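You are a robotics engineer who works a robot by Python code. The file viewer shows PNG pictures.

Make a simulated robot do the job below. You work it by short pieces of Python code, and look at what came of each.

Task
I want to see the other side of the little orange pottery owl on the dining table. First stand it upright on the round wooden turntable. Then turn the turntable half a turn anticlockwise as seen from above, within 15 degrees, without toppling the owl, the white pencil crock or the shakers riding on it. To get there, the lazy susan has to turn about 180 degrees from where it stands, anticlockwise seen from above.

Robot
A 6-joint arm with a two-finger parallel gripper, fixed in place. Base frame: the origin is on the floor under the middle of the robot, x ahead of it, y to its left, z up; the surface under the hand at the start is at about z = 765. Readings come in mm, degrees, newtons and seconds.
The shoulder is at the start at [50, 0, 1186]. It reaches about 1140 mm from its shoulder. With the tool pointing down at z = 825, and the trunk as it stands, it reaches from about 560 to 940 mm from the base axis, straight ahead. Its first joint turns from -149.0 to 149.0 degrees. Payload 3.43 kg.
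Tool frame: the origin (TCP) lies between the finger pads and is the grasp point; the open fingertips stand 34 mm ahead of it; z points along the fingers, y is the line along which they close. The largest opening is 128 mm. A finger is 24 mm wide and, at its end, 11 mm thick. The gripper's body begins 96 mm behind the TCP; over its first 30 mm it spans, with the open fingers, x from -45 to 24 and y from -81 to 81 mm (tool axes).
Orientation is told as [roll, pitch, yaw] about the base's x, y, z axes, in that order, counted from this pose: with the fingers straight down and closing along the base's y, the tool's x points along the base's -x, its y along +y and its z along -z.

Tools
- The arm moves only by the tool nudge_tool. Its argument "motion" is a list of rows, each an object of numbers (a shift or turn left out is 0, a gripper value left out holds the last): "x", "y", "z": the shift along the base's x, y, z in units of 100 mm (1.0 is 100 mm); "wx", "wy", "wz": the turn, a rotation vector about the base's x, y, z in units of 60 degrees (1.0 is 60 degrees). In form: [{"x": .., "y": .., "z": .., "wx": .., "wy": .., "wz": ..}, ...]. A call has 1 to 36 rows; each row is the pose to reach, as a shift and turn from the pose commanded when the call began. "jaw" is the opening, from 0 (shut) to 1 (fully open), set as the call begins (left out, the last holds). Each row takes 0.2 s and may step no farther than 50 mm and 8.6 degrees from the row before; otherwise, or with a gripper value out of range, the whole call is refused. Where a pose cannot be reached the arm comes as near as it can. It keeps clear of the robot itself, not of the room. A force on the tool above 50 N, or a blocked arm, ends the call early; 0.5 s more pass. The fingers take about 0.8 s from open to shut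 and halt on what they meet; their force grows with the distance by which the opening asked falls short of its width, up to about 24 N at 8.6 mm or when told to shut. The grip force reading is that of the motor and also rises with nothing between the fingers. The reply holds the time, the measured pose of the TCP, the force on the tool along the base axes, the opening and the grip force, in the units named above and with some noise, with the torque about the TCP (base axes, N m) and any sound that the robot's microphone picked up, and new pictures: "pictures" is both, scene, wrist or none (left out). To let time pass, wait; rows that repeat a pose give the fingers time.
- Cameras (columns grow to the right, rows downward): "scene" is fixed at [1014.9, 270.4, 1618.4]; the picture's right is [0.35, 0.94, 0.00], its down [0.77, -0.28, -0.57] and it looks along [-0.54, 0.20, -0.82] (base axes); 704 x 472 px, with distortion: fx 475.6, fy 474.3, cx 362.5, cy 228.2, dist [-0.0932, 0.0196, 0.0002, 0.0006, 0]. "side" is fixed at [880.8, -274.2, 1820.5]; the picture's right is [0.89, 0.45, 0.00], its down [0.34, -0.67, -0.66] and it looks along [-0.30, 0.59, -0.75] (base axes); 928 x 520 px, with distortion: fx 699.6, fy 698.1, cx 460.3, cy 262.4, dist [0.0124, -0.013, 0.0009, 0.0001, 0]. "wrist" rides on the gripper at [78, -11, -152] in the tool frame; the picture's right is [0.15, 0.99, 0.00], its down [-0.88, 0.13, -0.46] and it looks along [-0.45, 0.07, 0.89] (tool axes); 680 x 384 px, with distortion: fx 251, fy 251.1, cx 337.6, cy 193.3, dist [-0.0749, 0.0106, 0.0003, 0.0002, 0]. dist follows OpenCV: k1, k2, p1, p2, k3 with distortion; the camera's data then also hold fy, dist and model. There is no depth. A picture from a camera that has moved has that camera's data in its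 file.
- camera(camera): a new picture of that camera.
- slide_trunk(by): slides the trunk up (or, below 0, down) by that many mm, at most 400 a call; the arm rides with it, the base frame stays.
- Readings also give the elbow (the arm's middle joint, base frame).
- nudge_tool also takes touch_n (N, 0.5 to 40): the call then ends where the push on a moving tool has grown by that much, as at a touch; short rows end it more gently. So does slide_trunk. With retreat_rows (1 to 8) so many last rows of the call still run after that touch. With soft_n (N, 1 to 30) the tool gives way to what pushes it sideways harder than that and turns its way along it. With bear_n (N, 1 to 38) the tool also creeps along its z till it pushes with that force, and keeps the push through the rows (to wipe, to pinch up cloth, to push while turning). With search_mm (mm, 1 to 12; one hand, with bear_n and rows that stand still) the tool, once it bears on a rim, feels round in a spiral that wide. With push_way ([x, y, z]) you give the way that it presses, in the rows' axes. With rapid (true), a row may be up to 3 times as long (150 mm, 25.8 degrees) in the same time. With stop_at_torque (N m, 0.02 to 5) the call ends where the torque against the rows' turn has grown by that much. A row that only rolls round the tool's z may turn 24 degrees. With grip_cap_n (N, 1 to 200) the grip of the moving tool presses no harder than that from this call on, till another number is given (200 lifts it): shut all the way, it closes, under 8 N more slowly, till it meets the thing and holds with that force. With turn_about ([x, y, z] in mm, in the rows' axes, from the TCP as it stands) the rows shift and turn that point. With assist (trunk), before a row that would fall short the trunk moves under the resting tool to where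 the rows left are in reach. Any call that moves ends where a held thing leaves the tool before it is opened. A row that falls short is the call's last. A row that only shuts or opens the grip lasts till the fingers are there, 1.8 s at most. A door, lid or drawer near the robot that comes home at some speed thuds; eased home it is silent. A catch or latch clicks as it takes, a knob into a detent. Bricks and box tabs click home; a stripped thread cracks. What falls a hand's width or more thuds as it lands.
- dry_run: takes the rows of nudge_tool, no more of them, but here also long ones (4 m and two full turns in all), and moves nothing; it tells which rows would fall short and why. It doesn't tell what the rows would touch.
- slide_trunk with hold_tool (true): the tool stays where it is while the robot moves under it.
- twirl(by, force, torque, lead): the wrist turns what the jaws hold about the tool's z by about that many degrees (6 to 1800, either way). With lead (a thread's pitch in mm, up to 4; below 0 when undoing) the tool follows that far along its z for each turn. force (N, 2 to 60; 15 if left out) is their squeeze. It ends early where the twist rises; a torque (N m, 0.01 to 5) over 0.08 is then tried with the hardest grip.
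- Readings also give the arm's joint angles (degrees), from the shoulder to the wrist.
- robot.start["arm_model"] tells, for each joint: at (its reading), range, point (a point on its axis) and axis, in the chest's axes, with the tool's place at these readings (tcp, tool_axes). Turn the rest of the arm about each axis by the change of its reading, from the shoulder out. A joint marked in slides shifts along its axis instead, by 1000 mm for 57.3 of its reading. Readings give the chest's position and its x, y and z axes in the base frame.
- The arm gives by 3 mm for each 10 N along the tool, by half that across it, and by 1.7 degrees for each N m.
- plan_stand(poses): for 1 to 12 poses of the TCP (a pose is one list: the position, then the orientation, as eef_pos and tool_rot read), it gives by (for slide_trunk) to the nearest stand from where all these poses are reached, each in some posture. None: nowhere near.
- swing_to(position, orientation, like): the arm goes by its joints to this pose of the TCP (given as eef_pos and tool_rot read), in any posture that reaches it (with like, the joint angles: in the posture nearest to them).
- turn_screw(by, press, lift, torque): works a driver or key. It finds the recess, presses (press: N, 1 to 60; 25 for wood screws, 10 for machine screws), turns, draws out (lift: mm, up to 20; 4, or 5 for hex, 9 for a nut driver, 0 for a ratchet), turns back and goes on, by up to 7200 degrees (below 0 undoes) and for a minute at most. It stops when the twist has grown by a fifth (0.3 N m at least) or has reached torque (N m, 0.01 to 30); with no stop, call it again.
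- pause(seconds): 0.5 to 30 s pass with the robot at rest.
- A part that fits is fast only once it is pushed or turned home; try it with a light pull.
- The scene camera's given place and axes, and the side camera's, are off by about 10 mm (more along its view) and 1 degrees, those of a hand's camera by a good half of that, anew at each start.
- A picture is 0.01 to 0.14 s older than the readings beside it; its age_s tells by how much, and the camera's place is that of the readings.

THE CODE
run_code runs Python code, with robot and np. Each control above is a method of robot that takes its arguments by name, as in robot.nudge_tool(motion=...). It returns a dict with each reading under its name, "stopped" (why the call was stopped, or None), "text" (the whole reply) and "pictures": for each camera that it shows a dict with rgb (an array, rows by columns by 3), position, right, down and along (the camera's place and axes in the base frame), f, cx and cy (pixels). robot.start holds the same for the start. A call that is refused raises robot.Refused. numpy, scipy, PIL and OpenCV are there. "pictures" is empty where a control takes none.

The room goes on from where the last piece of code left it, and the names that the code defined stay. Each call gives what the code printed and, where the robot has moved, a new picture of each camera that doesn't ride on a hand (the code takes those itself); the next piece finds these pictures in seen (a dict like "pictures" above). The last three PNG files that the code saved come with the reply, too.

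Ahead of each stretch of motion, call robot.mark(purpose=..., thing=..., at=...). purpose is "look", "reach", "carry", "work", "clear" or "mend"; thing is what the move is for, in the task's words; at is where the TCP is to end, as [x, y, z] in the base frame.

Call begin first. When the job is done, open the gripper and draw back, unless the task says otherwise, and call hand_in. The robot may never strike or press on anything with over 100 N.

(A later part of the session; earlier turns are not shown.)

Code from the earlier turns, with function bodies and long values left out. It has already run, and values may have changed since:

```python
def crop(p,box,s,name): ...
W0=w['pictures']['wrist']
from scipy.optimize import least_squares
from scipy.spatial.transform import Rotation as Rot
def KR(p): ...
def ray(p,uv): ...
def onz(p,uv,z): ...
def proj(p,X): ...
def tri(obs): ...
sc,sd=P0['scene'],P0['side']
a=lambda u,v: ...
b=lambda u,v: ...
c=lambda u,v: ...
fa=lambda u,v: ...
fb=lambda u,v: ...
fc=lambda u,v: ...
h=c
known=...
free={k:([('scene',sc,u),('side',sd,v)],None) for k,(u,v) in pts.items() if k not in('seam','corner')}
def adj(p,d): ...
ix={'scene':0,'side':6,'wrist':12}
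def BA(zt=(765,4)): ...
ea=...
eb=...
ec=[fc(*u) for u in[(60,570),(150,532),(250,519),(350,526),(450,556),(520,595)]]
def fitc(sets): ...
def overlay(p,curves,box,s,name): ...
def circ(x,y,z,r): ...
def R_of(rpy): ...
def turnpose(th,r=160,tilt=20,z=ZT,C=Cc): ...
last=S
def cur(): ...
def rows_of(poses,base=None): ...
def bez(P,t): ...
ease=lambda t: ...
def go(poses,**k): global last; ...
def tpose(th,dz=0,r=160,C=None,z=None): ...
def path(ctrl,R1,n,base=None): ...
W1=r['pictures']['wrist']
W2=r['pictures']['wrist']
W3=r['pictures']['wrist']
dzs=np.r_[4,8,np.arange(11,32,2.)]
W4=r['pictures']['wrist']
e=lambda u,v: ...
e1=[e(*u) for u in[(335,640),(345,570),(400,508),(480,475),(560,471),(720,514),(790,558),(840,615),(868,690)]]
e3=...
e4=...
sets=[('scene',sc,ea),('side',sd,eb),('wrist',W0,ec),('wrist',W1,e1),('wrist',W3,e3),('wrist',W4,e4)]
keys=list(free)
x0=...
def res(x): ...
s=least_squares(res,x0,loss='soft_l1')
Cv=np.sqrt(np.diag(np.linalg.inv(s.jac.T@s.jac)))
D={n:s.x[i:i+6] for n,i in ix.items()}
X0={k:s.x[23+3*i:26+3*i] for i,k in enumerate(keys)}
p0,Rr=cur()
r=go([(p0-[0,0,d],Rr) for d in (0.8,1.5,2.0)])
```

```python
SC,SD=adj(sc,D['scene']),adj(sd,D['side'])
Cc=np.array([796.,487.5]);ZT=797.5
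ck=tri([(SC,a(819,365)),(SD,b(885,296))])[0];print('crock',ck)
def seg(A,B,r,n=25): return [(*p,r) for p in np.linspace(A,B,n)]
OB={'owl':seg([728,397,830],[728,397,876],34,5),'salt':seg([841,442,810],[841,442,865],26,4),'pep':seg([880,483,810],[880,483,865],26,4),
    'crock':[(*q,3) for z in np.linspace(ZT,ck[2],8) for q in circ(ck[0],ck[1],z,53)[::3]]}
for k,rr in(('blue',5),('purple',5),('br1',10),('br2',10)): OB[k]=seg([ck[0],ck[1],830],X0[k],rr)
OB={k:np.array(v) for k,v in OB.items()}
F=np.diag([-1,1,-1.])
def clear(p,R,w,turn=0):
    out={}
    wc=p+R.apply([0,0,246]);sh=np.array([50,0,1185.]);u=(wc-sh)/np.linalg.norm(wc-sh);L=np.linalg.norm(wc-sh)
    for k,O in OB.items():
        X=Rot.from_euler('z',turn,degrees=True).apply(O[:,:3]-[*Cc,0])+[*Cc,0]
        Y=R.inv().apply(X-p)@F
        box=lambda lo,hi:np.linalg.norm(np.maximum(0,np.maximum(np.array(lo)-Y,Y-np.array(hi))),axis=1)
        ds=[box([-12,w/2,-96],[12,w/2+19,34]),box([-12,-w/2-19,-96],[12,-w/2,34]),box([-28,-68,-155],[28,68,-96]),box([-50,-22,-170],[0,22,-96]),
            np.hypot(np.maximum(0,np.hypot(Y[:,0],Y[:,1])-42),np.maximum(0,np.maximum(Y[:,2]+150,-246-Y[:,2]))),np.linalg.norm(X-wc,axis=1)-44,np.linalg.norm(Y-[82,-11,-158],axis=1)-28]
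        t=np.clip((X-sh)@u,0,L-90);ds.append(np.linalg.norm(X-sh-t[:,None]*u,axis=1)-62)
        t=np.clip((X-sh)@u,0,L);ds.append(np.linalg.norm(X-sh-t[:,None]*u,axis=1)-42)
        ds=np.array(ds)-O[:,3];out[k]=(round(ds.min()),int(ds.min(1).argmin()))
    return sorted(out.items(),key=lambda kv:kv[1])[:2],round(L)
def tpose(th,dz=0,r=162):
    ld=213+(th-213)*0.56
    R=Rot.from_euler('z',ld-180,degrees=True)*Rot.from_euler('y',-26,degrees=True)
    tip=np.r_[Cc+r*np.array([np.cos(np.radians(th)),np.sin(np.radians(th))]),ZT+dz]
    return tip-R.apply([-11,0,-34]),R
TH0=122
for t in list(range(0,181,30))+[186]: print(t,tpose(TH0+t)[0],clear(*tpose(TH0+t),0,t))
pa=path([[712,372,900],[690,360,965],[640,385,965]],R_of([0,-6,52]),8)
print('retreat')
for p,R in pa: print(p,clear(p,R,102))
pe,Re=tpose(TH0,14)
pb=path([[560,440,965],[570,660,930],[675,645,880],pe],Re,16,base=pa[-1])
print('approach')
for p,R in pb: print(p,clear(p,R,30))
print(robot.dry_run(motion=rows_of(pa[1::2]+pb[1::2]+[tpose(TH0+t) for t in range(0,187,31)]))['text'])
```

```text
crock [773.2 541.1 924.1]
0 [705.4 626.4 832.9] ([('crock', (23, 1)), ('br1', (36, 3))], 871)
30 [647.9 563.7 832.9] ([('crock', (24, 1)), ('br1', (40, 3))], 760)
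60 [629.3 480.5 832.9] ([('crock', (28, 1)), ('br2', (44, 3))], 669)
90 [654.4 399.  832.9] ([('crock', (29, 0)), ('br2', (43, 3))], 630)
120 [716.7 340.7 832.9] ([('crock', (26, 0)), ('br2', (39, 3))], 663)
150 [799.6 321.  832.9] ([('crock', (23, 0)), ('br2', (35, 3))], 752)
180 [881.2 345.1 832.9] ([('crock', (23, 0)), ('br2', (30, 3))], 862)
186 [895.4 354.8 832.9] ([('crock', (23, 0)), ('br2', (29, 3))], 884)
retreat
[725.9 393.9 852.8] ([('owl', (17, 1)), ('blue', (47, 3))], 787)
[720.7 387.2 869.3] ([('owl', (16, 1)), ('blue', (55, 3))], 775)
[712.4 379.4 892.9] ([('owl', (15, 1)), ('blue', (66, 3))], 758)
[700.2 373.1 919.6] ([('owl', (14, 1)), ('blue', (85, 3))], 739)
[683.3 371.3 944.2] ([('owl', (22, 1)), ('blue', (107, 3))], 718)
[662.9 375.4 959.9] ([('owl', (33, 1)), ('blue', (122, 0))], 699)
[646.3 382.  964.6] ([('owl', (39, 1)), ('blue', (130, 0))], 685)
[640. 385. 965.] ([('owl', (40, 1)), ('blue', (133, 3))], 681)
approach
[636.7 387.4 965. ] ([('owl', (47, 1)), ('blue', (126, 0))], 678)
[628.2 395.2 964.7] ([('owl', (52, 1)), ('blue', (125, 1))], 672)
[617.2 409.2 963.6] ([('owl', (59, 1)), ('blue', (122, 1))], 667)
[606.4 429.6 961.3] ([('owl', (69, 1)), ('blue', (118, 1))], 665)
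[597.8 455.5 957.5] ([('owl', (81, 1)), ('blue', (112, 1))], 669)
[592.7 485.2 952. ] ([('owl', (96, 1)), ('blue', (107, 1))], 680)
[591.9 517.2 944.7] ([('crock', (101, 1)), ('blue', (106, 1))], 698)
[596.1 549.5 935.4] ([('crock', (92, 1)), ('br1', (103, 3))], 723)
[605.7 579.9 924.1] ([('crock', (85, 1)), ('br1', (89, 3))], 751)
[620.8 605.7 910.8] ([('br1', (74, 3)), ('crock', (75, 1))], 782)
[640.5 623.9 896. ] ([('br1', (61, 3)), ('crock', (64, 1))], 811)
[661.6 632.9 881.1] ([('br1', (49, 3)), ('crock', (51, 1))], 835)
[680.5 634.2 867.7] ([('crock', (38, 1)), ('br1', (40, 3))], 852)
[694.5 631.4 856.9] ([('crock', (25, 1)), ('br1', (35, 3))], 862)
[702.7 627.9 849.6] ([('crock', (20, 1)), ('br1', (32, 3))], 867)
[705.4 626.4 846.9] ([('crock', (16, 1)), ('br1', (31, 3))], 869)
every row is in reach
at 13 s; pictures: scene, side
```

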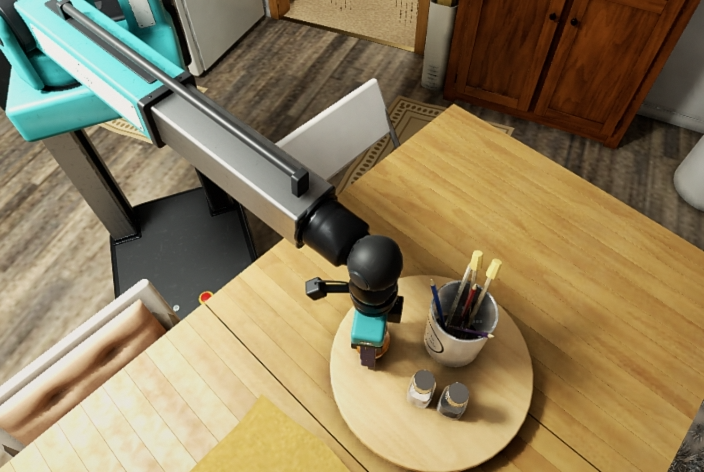

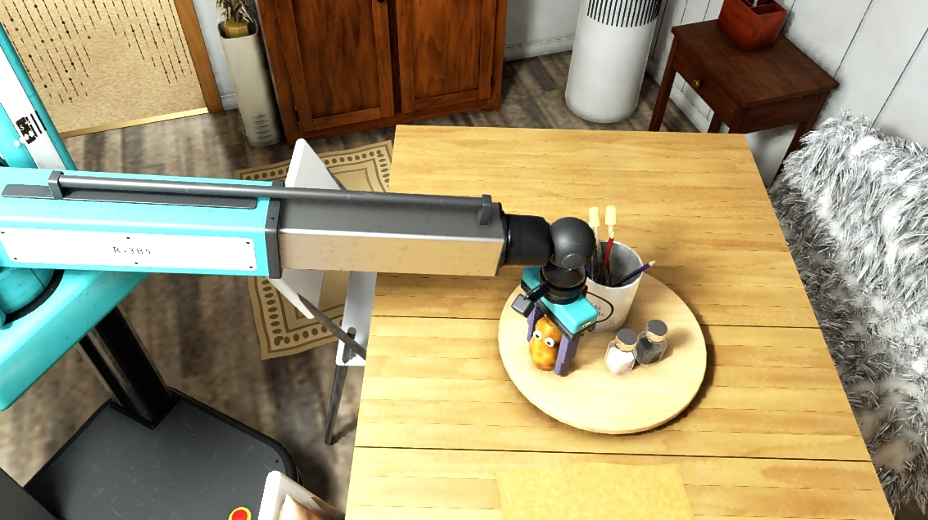

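```python
robot.mark(purpose='clear',thing='orange pottery owl',at=[660,390,965])
go([cur()],jaw=0.8)
pa=path([[718,380,900],[705,370,965],[660,390,965]],R_of([0,-6,52]),8)
print([clear(p,R,102)[0][0] for p,R in pa])
r=go(pa,pictures='wrist')
W5=r['pictures']['wrist']
overlay(adj(W5,D['wrist']),[circ(*Cc,ZT,181)],(0,0,680,384),2.5,'c.png')
```

```text
clock: 14.3
eef_pos: [727.6, 396.8, 846.6]
tool_rot: [-0.1, 0.3, 59.6]
contact_force: [0.5, -0.1, 0.2]
mean force: [0.09, 0.2, -0.8]
moment: [0.02, 0.0, 0.0]
grip_width: 103.2
finger_force: 0.0
joint angles: [-30.4, 83.1, 0.0, 15.6, -0.1, -83.3, -29.3]
elbow: [641.6, 347.1, 1102.4]
joints allow a turn about the tool's z of: [200.0, -140.0]
trunk travel left (down, up): [-661.0, 49.0]
chest position: [-0.1, -0.4, 1184.9]
chest axes: [[1.0, -0.0001, 0.0001], [0.0001, 1.0, 0.0], [-0.0001, 0.0, 1.0]]
[('owl', (17, 1)), ('owl', (17, 1)), ('owl', (15, 1)), ('owl', (14, 1)), ('owl', (19, 1)), ('owl', (27, 1)), ('owl', (30, 1)), ('owl', (31, 1))]
clock: 16.3
eef_pos: [657.7, 388.6, 961.9]
tool_rot: [0.1, -6.4, 52.3]
contact_force: [-0.1, -0.1, -0.1]
moment: [0.01, -0.01, 0.01]
grip_width: 103.2
finger_force: 0.0
joint angles: [-31.8, 91.7, 0.0, 10.1, 2.3, -85.7, -20.6]
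elbow: [559.1, 315.6, 1199.3]
joints allow a turn about the tool's z of: [190.0, -150.0]
trunk travel left (down, up): [-661.0, 49.0]
chest position: [-0.1, -0.3, 1184.9]
chest axes: [[1.0, -0.0001, 0.0001], [0.0001, 1.0, -0.0001], [-0.0001, 0.0001, 1.0]]
at 16 s; pictures: scene, side, c.png
```

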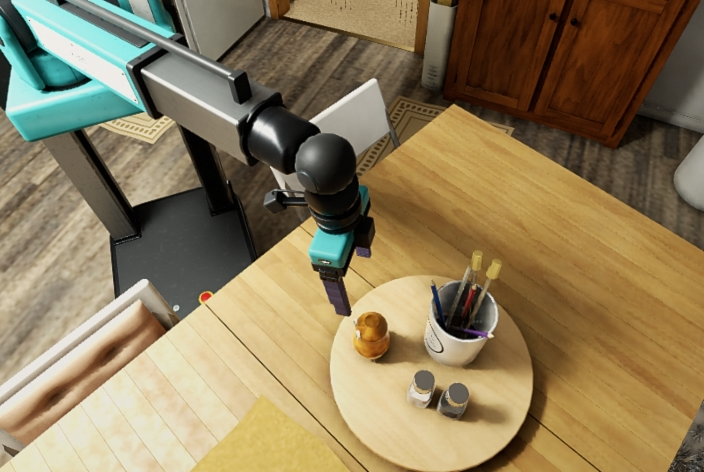

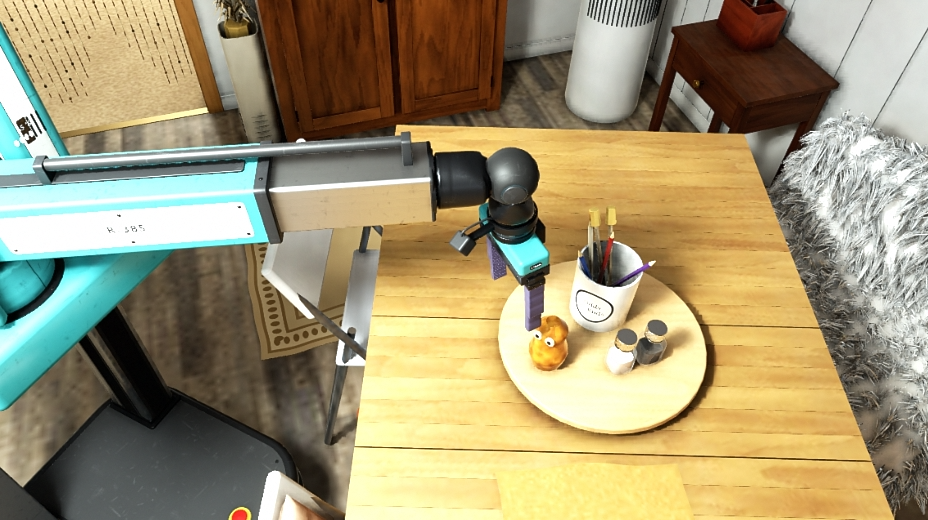

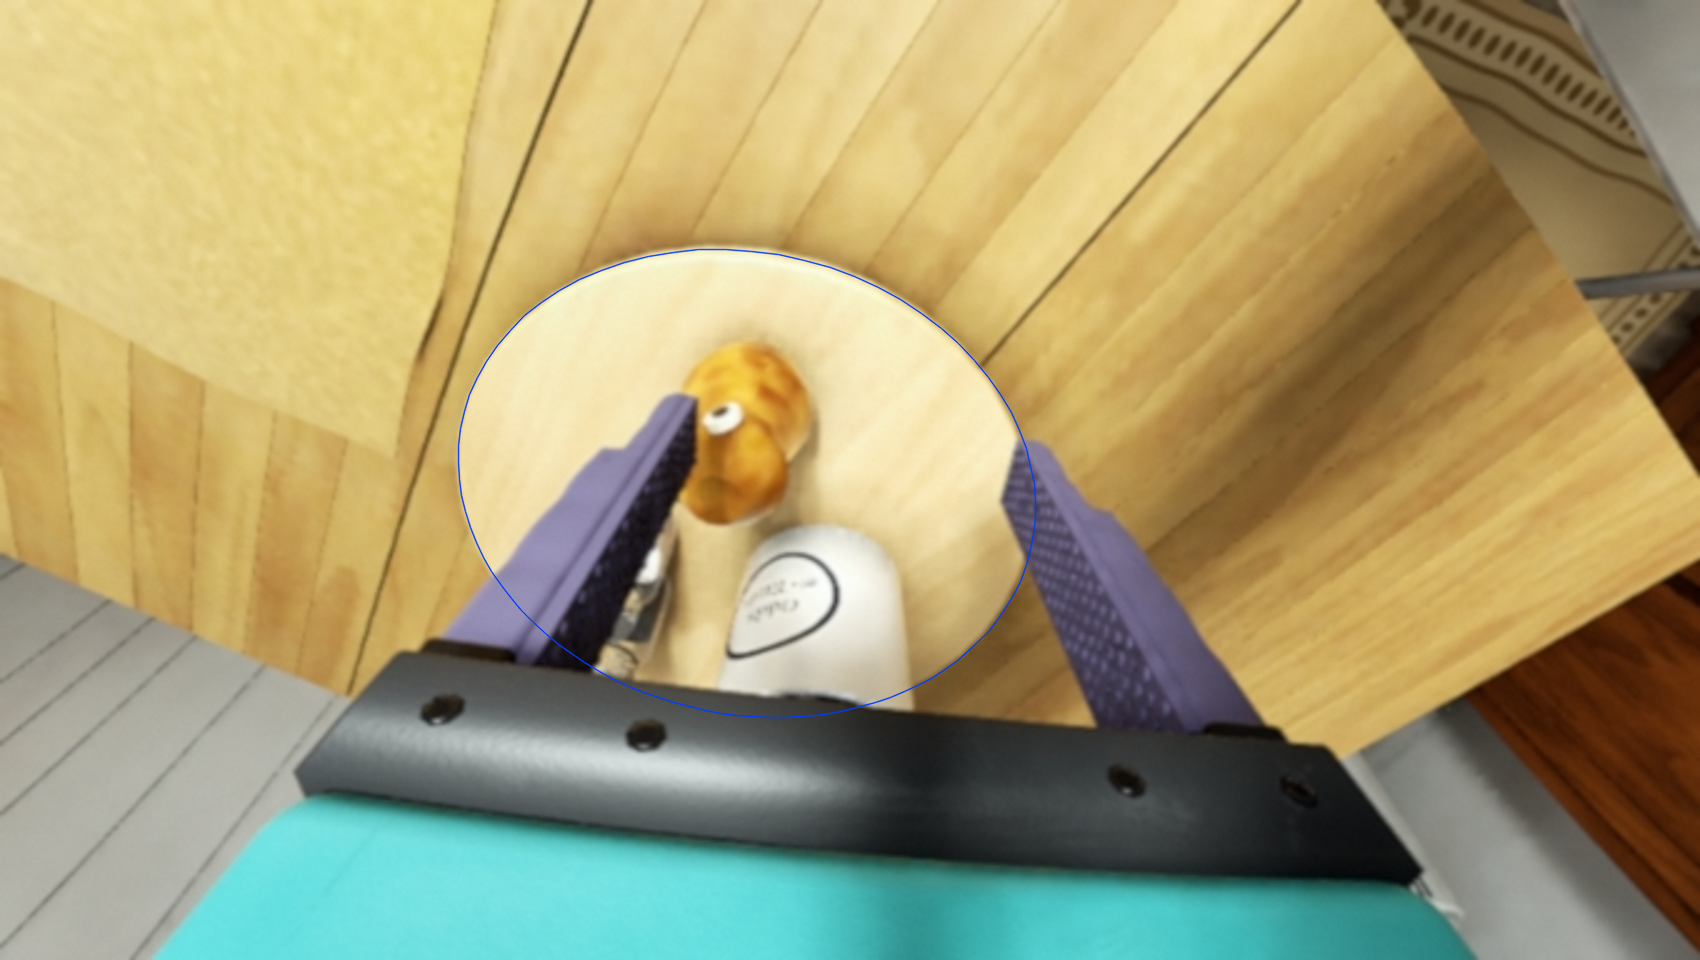

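```python
seenP=seen
pe,Re=tpose(TH0,12)
pb=path([[590,440,960],[570,655,925],[675,642,878],pe],Re,16)
print([clear(p,R,max(0,102-12*i))[0][0] for i,(p,R) in enumerate(pb)])
robot.mark(purpose='reach',thing='round wooden turntable',at=[float(v) for v in pe])
r=go(pb,jaw=0,pictures='wrist')
print(pe,Re.as_euler('xyz',degrees=True))
W6=r['pictures']['wrist']
overlay(adj(W6,D['wrist']),[circ(*Cc,ZT,181),circ(*Cc,ZT,162)],(0,0,680,384),2.5,'c.png')
```

```text
[('owl', (30, 1)), ('owl', (30, 1)), ('owl', (32, 1)), ('owl', (40, 1)), ('owl', (55, 1)), ('owl', (76, 1)), ('crock', (87, 1)), ('crock', (82, 1)), ('crock', (78, 1)), ('br1', (68, 3)), ('br1', (57, 3)), ('br1', (47, 3)), ('br1', (40, 3)), ('crock', (31, 1)), ('crock', (25, 1)), ('crock', (22, 1))]
clock: 19.9
eef_pos: [708.5, 628.1, 845.4]
tool_rot: [-0.1, -25.9, -18.2]
contact_force: [-0.2, -0.2, 0.8]
moment: [0.01, -0.03, 0.04]
grip_width: 0.7
finger_force: 0.1
joint angles: [-49.9, 82.1, 0.0, 20.2, -24.9, -73.5, 73.4]
elbow: [544.3, 587.6, 1081.5]
joints allow a turn about the tool's z of: [90.0, -240.0]
trunk travel left (down, up): [-661.0, 49.0]
chest position: [-0.2, -0.4, 1184.9]
chest axes: [[1.0, 0.0, 0.0001], [0.0, 1.0, 0.0], [-0.0001, 0.0, 1.0]]
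[705.4 626.4 844.9] [  0. -26. -18.]
at 20 s; pictures: scene, side, c.png
```

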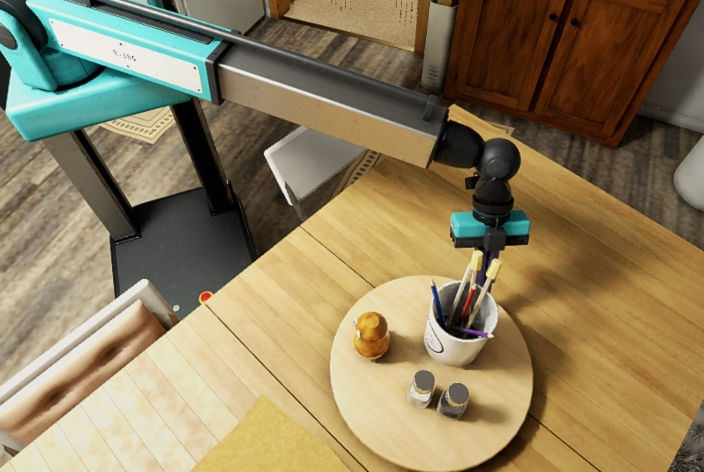

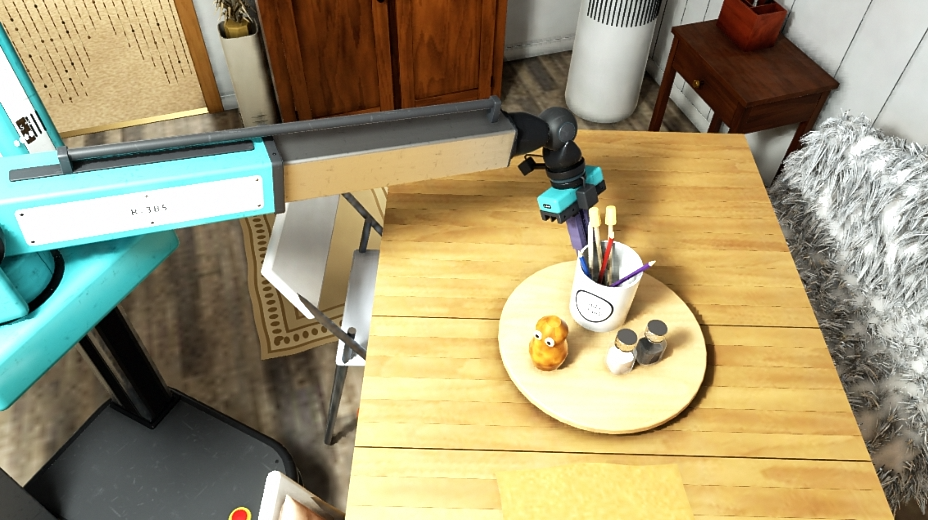

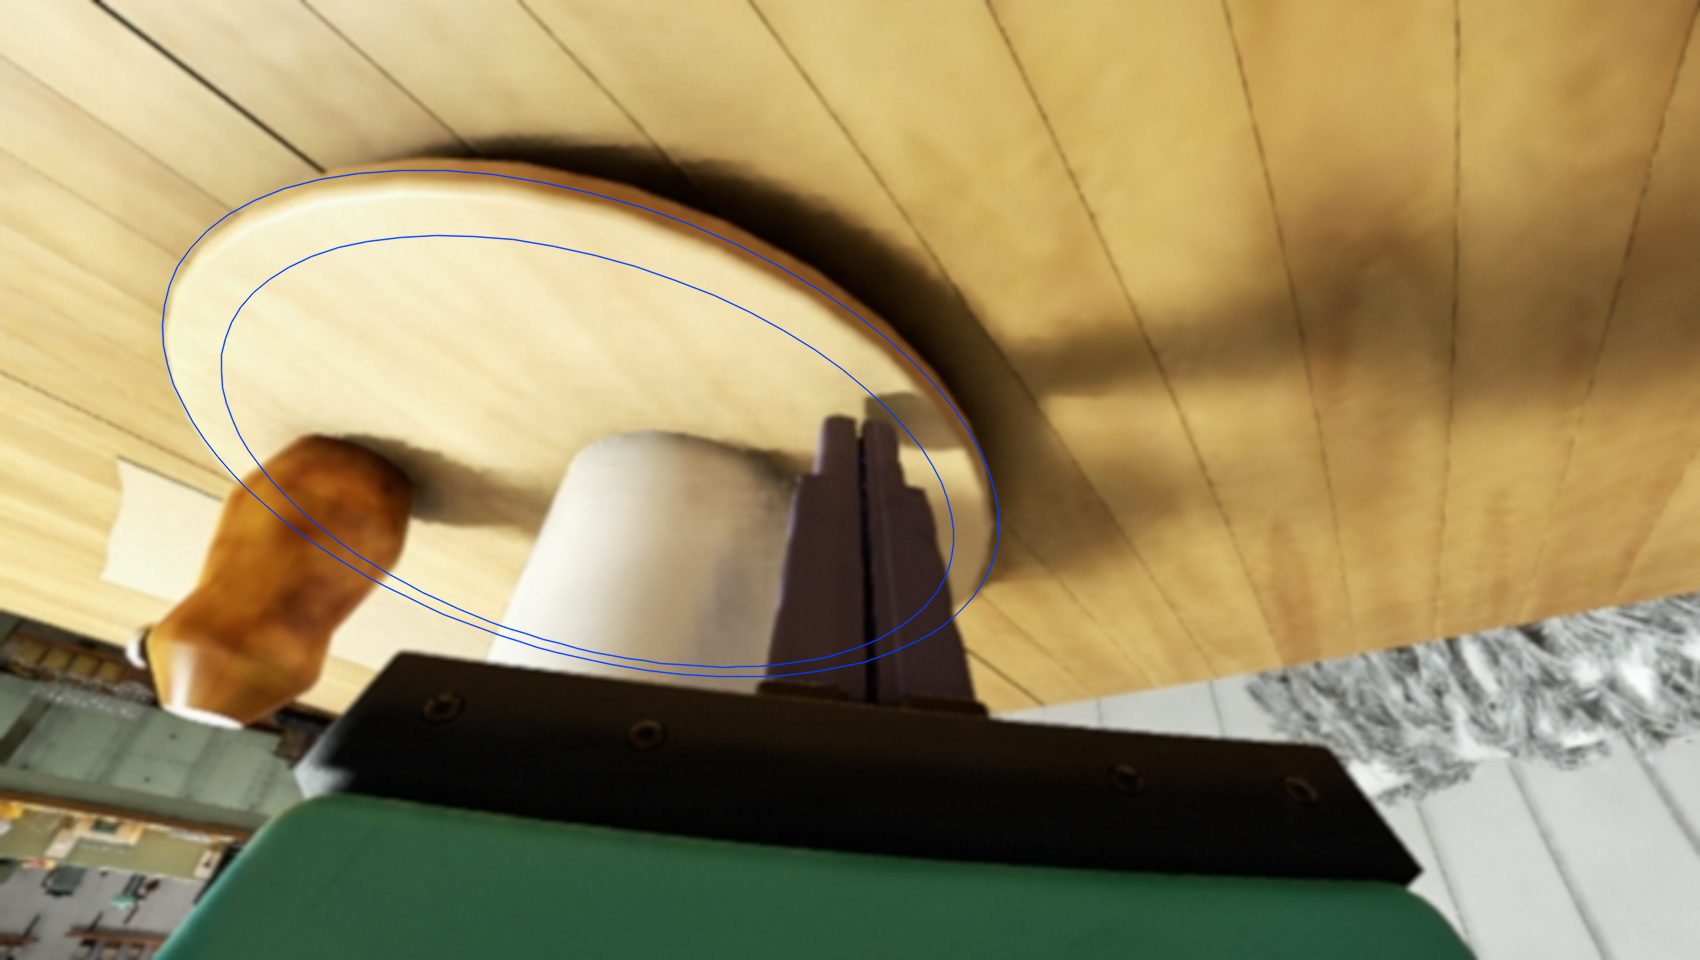

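```python
p0,Rr=cur()
robot.mark(purpose='reach',thing='round wooden turntable',at=[708,627,833])
r=go([(p0+[0,-min(d,8)/8,-d],Rr) for d in (3,6,8,10,12,14,16,18,20)],touch_n=3,pictures='wrist')
p,R=cur();tip=p+R.apply([-11,0,-34]);print(tip,np.linalg.norm(tip[:2]-Cc),np.degrees(np.arctan2(*(tip[:2]-Cc)[::-1])))
W7=r['pictures']['wrist']
overlay(adj(W7,D['wrist']),[circ(*Cc,tip[2],180)],(0,0,680,384),2.5,'c.png')
```

```text
clock: 21.8
eef_pos: [707.5, 627.5, 834.6]
tool_rot: [-0.1, -25.8, -18.0]
contact_force: [-0.4, -0.4, 0.5]
moment: [-0.03, -0.04, -0.02]
grip_width: 0.6
finger_force: 0.0
joint angles: [-49.9, 81.5, 0.0, 20.3, -25.0, -73.0, 73.6]
elbow: [547.0, 586.4, 1070.1]
joints allow a turn about the tool's z of: [90.0, -240.0]
trunk travel left (down, up): [-661.0, 49.0]
chest position: [-0.2, -0.4, 1184.9]
chest axes: [[1.0, 0.0, 0.0002], [0.0, 1.0, 0.0], [-0.0002, 0.0, 1.0]]
stopped in row 7: the force on the tool changed by as much as was asked; the commanded pose now lies on the row's line, as far along as the tool got
[712.1 625.9 799.2] 161.8526312561138 121.2080788710732
at 22 s; pictures: scene, side, c.png
```

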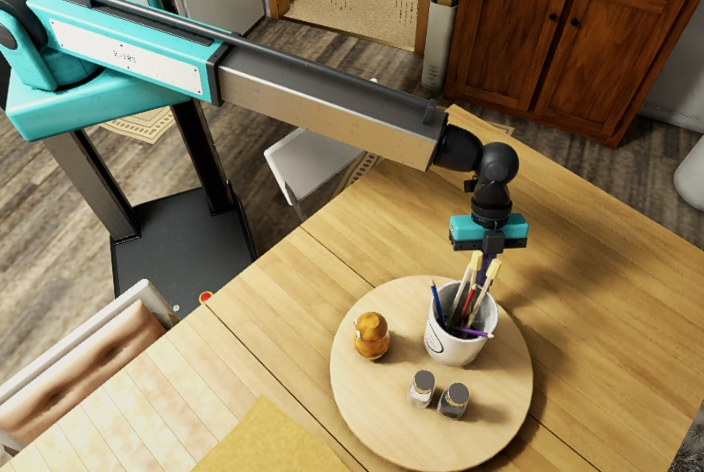

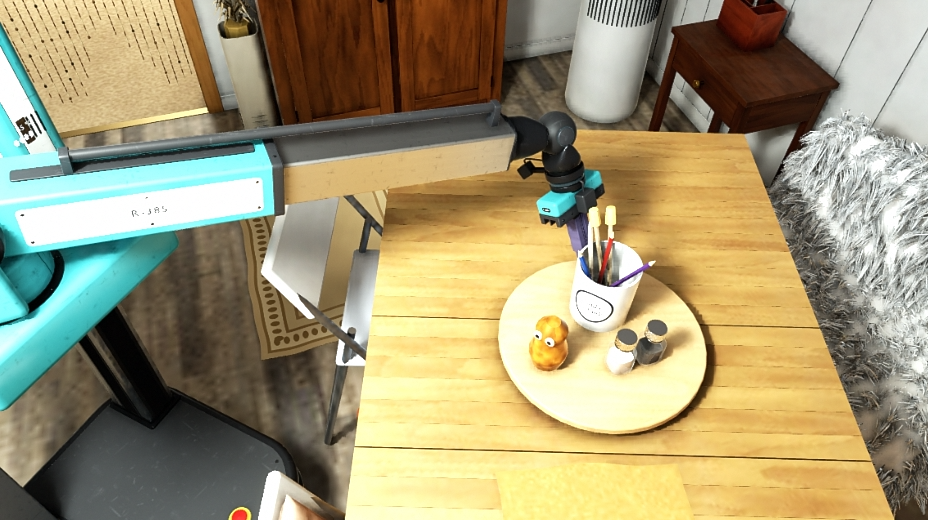

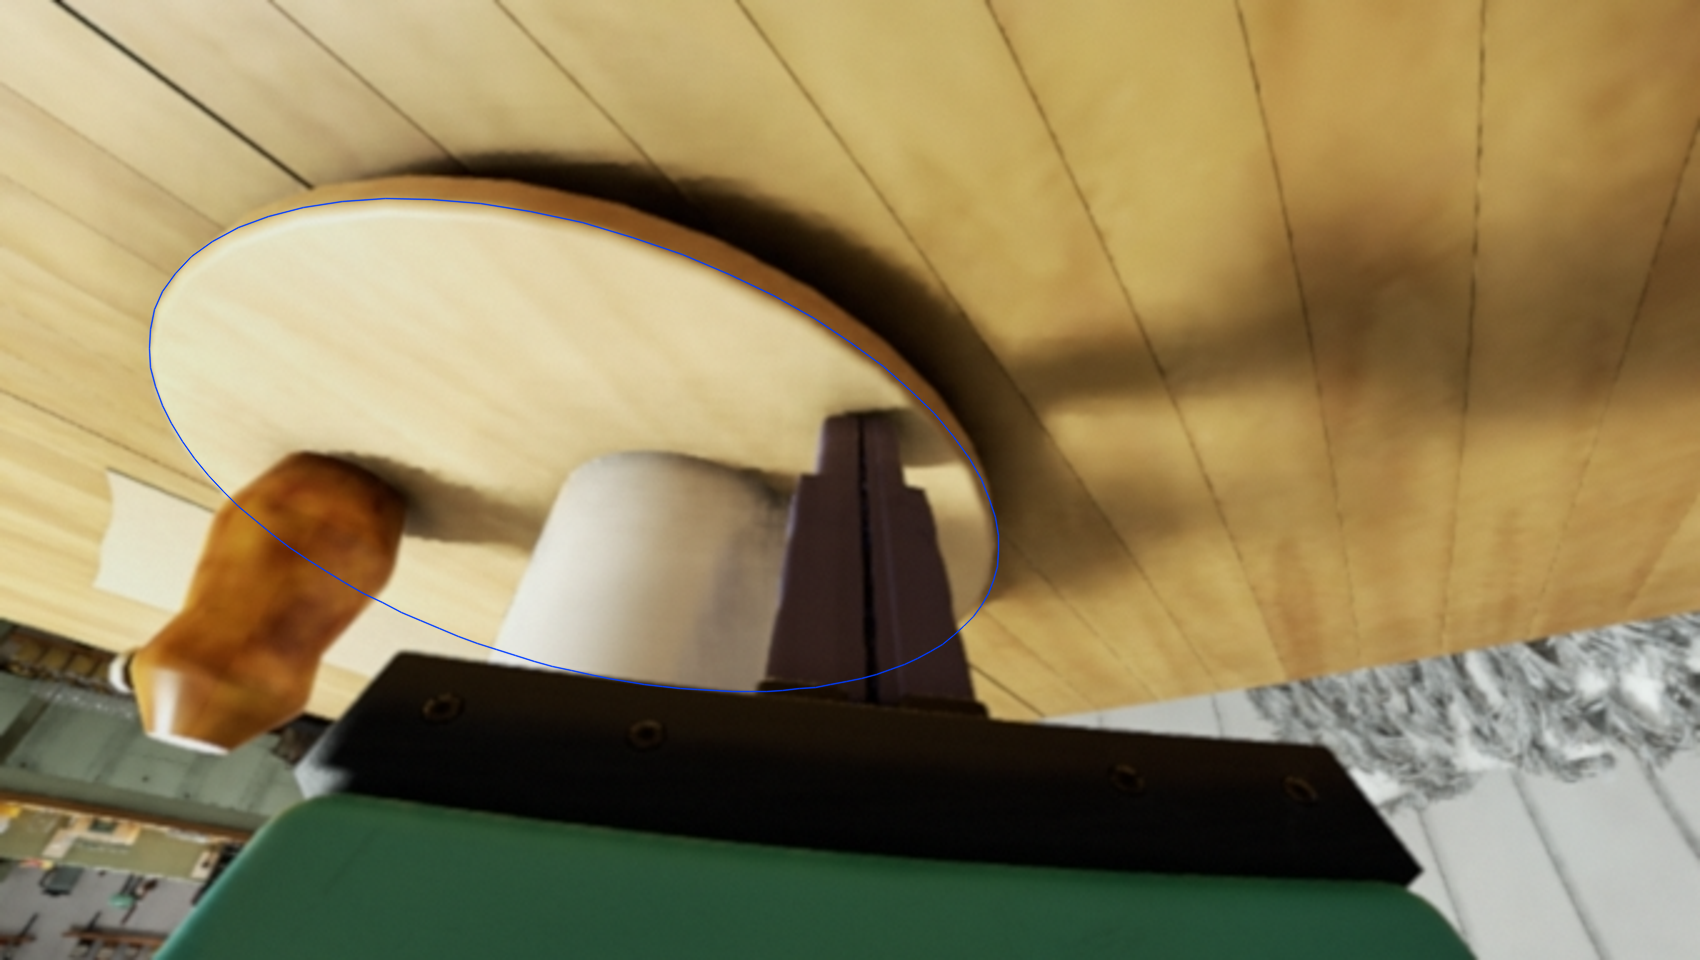

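```python
ZT=799.2;TH=121.2
def stroke(t0,t1,n,bear=6,lead=0):
    global last
    ts=[t0]*lead+[t0+(t1-t0)*ease(t) for t in np.arange(1,n+1)/n]
    robot.mark(purpose='work',thing='round wooden turntable',at=[float(v) for v in tpose(t1)[0]])
    last=robot.nudge_tool(motion=rows_of([tpose(t) for t in ts],base=tpose(t0)),bear_n=bear,push_way=[0,0,-1],pictures='wrist')
    print(last['text'])
    p,R=cur();tip=p+R.apply([-11,0,-34]);print(tip,np.linalg.norm(tip[:2]-Cc),np.degrees(np.arctan2(*(tip[:2]-Cc)[::-1]))%360)
    overlay(adj(last['pictures']['wrist'],D['wrist']),[circ(*Cc,ZT,180)],(0,0,680,384),2.5,'c.png')
    return last
r=stroke(TH,TH+60,15,lead=1)
```

```text
clock: 25.4
eef_pos: [628.6, 483.7, 835.0]
tool_rot: [-0.3, -26.1, 15.6]
contact_force: [-0.5, -0.3, 6.4]
moment: [0.04, 0.01, 0.05]
grip_width: 0.6
finger_force: 0.0
joint angles: [-43.7, 78.8, 0.0, 8.7, -14.6, -56.5, 33.9]
elbow: [456.6, 383.1, 1075.5]
joints allow a turn about the tool's z of: [130.0, -200.0]
trunk travel left (down, up): [-661.0, 49.0]
chest position: [-0.7, -0.7, 1184.9]
chest axes: [[1.0, 0.0, 0.0006], [0.0, 1.0, 0.0003], [-0.0006, -0.0003, 1.0]]
[633.5 484.9 799.6] 162.48070769920974 180.91882272733812
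at 25 s; pictures: scene, side, c.png
```

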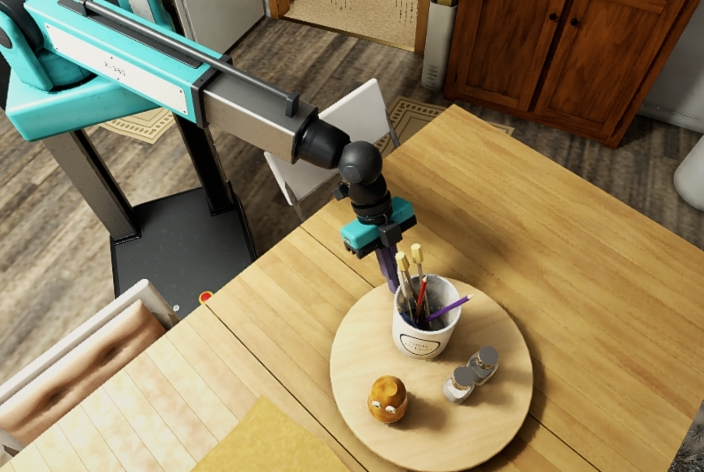

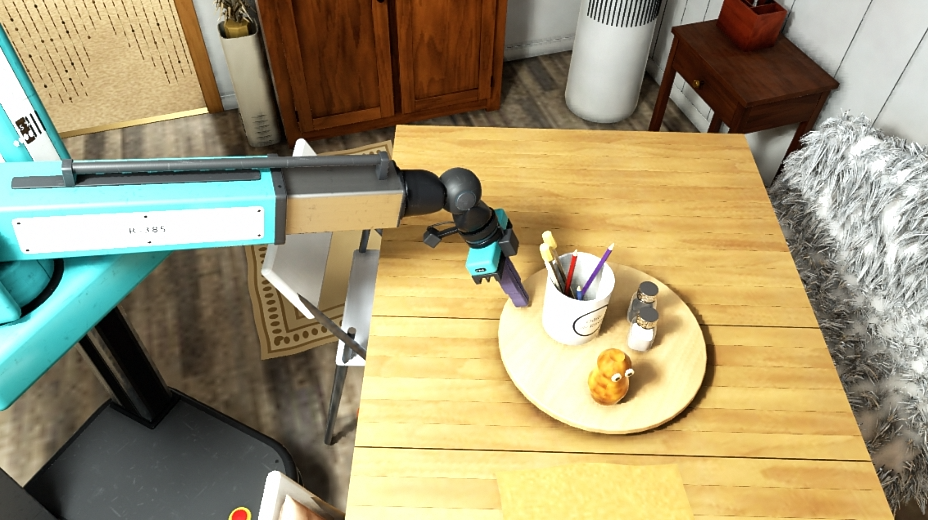

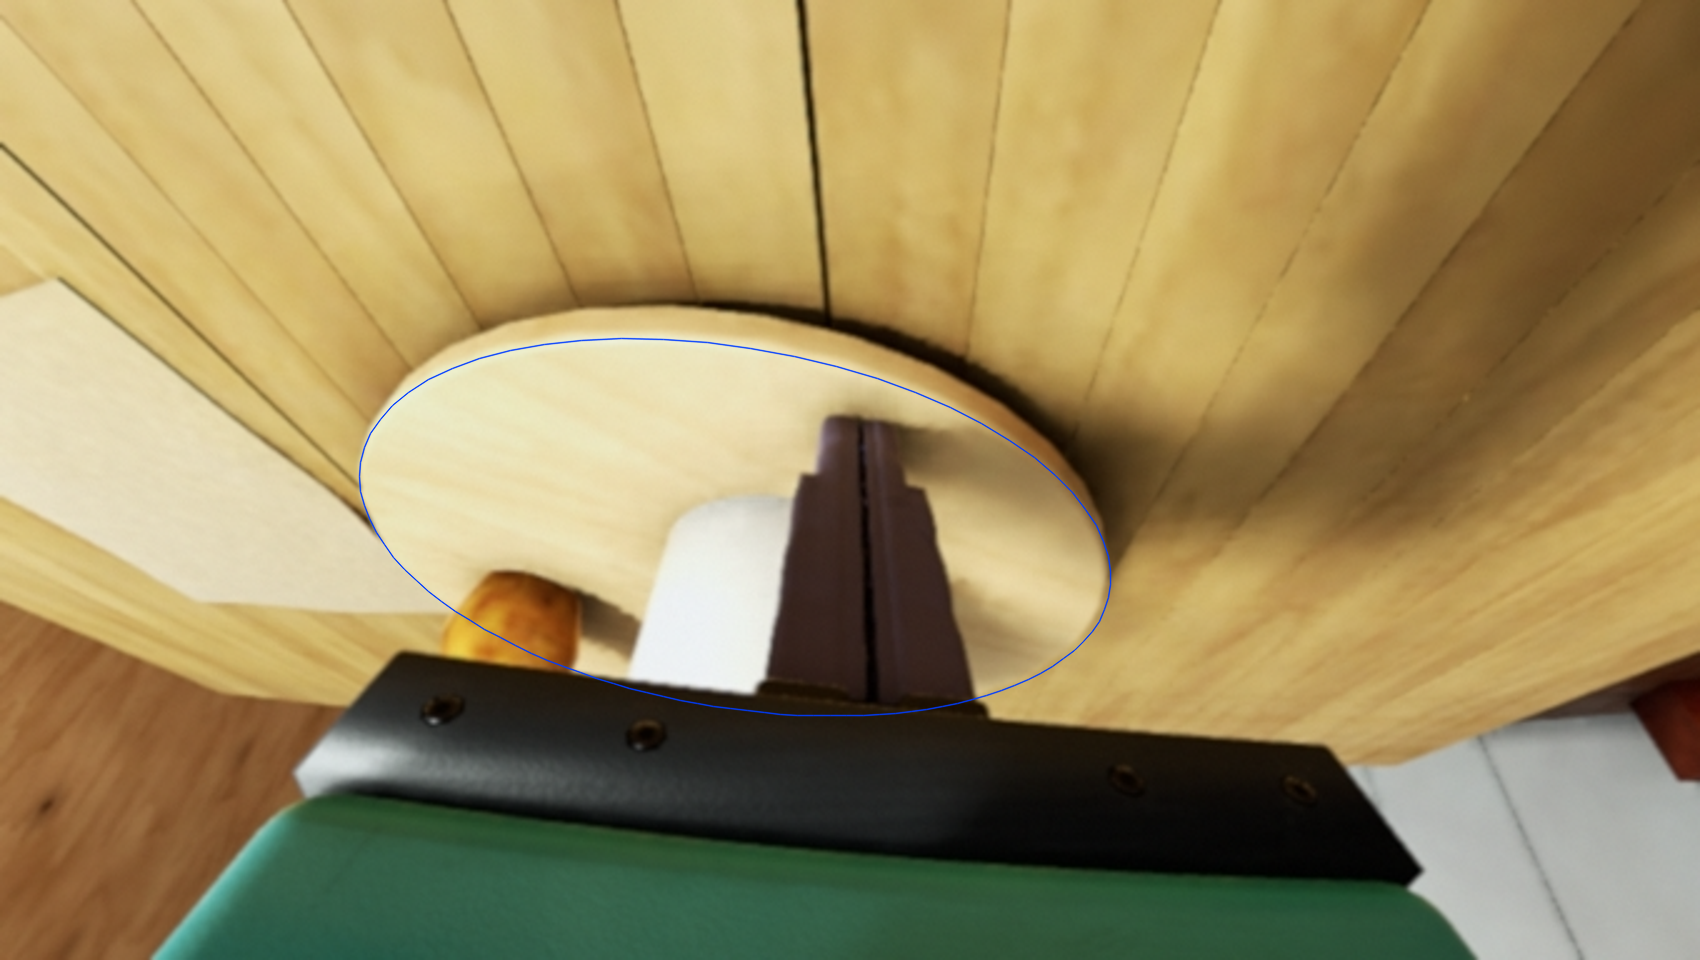

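```python
ang=lambda v:np.degrees(np.arctan2(v[1],v[0]))
def rotX(X,t): return Rot.from_euler('z',t,degrees=True).apply(np.array(X)-[*Cc,0])+[*Cc,0]
def show(t):
    cs=[circ(*rotX(X0[k],t),17) for k in('salt','pep')]+[circ(*rotX(ck,t),53),circ(*rotX([728,397,908],t),10)]+[circ(*rotX(X0[k],t),5) for k in('purple','blue','br1','br2')]
    overlay(adj(seen['scene'],D['scene']),cs,(300,220,560,472),4,'a.png');overlay(adj(seen['side'],D['side']),cs,(470,190,730,450),4,'b.png')
show(59.7)
for k,u,v in(('salt',(464,376),(647,314)),('pep',(487,355),(648,288))):
    X=tri([(SC,u),(SD,v)])[0];print(k,X,(ang(X[:2]-Cc)-ang(X0[k][:2]-Cc))%360)
```

```text
salt [857.9 506.3 875.7] 61.733184227172245
pep [843.  554.4 884. ] 57.6644236466012
at 25 s; pictures: a.png, b.png
```

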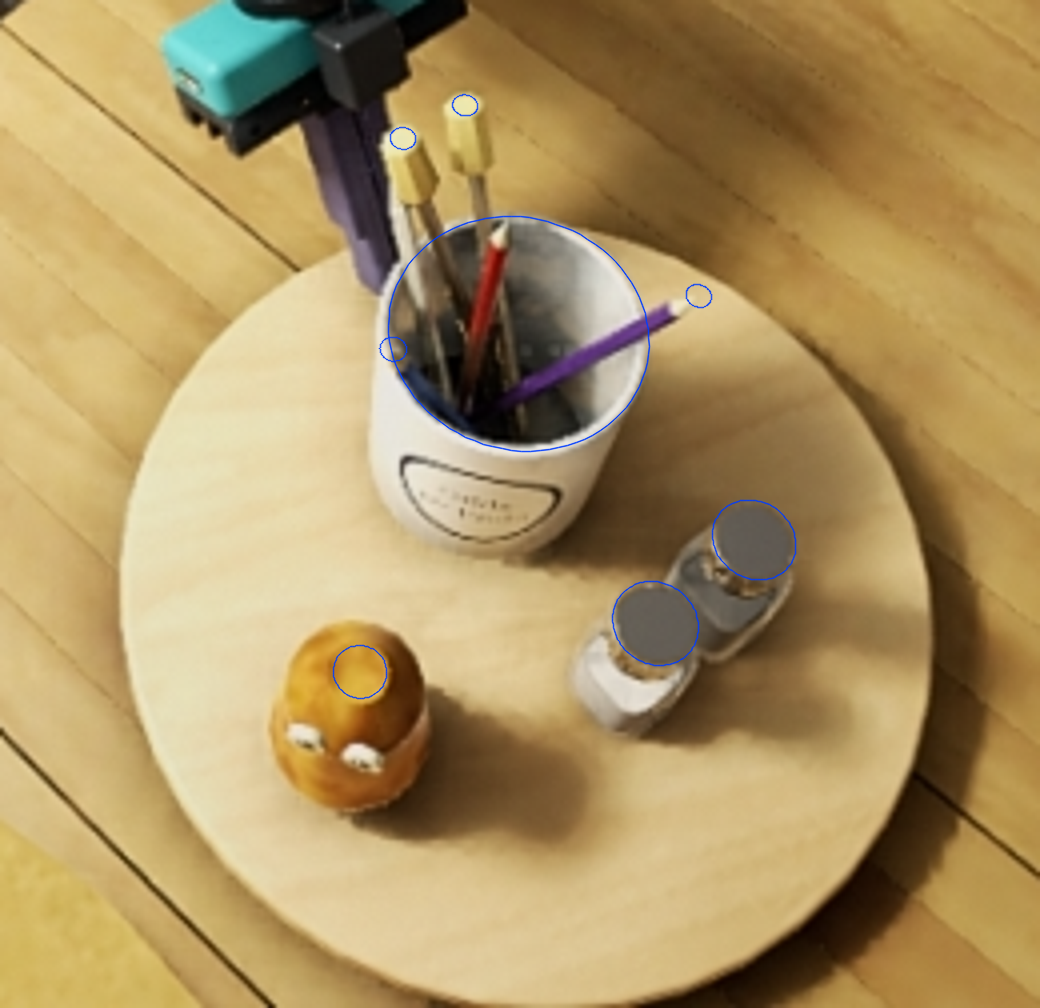

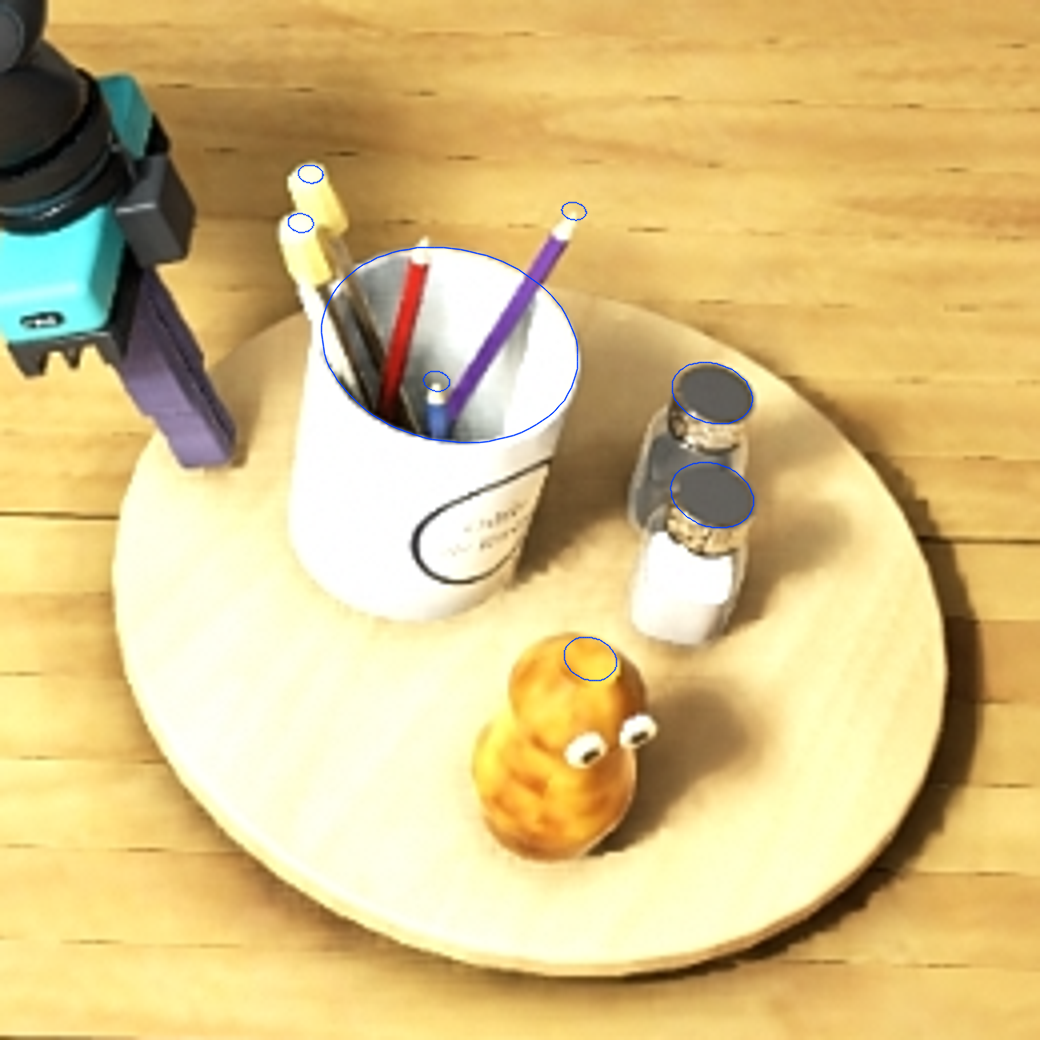

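```python
r=stroke(TH+60,TH+180.3,26)
```

```text
clock: 31.0
eef_pos: [880.8, 344.0, 833.7]
tool_rot: [-0.2, -26.3, 82.9]
contact_force: [-0.4, -0.2, 6.4]
moment: [0.0, -0.02, 0.01]
grip_width: 0.7
finger_force: 0.1
joint angles: [-16.2, 81.2, 0.0, 19.5, 25.1, -71.8, -72.6]
elbow: [771.0, 210.1, 1069.9]
joints allow a turn about the tool's z of: [240.0, -100.0]
trunk travel left (down, up): [-661.0, 49.0]
chest position: [-0.6, -0.6, 1184.9]
chest axes: [[1.0, 0.0, 0.0006], [0.0, 1.0, 0.0002], [-0.0006, -0.0002, 1.0]]
[881.6 349.1 798.3] 162.67090713622537 301.73391850728143
at 31 s; pictures: scene, side, c.png
```

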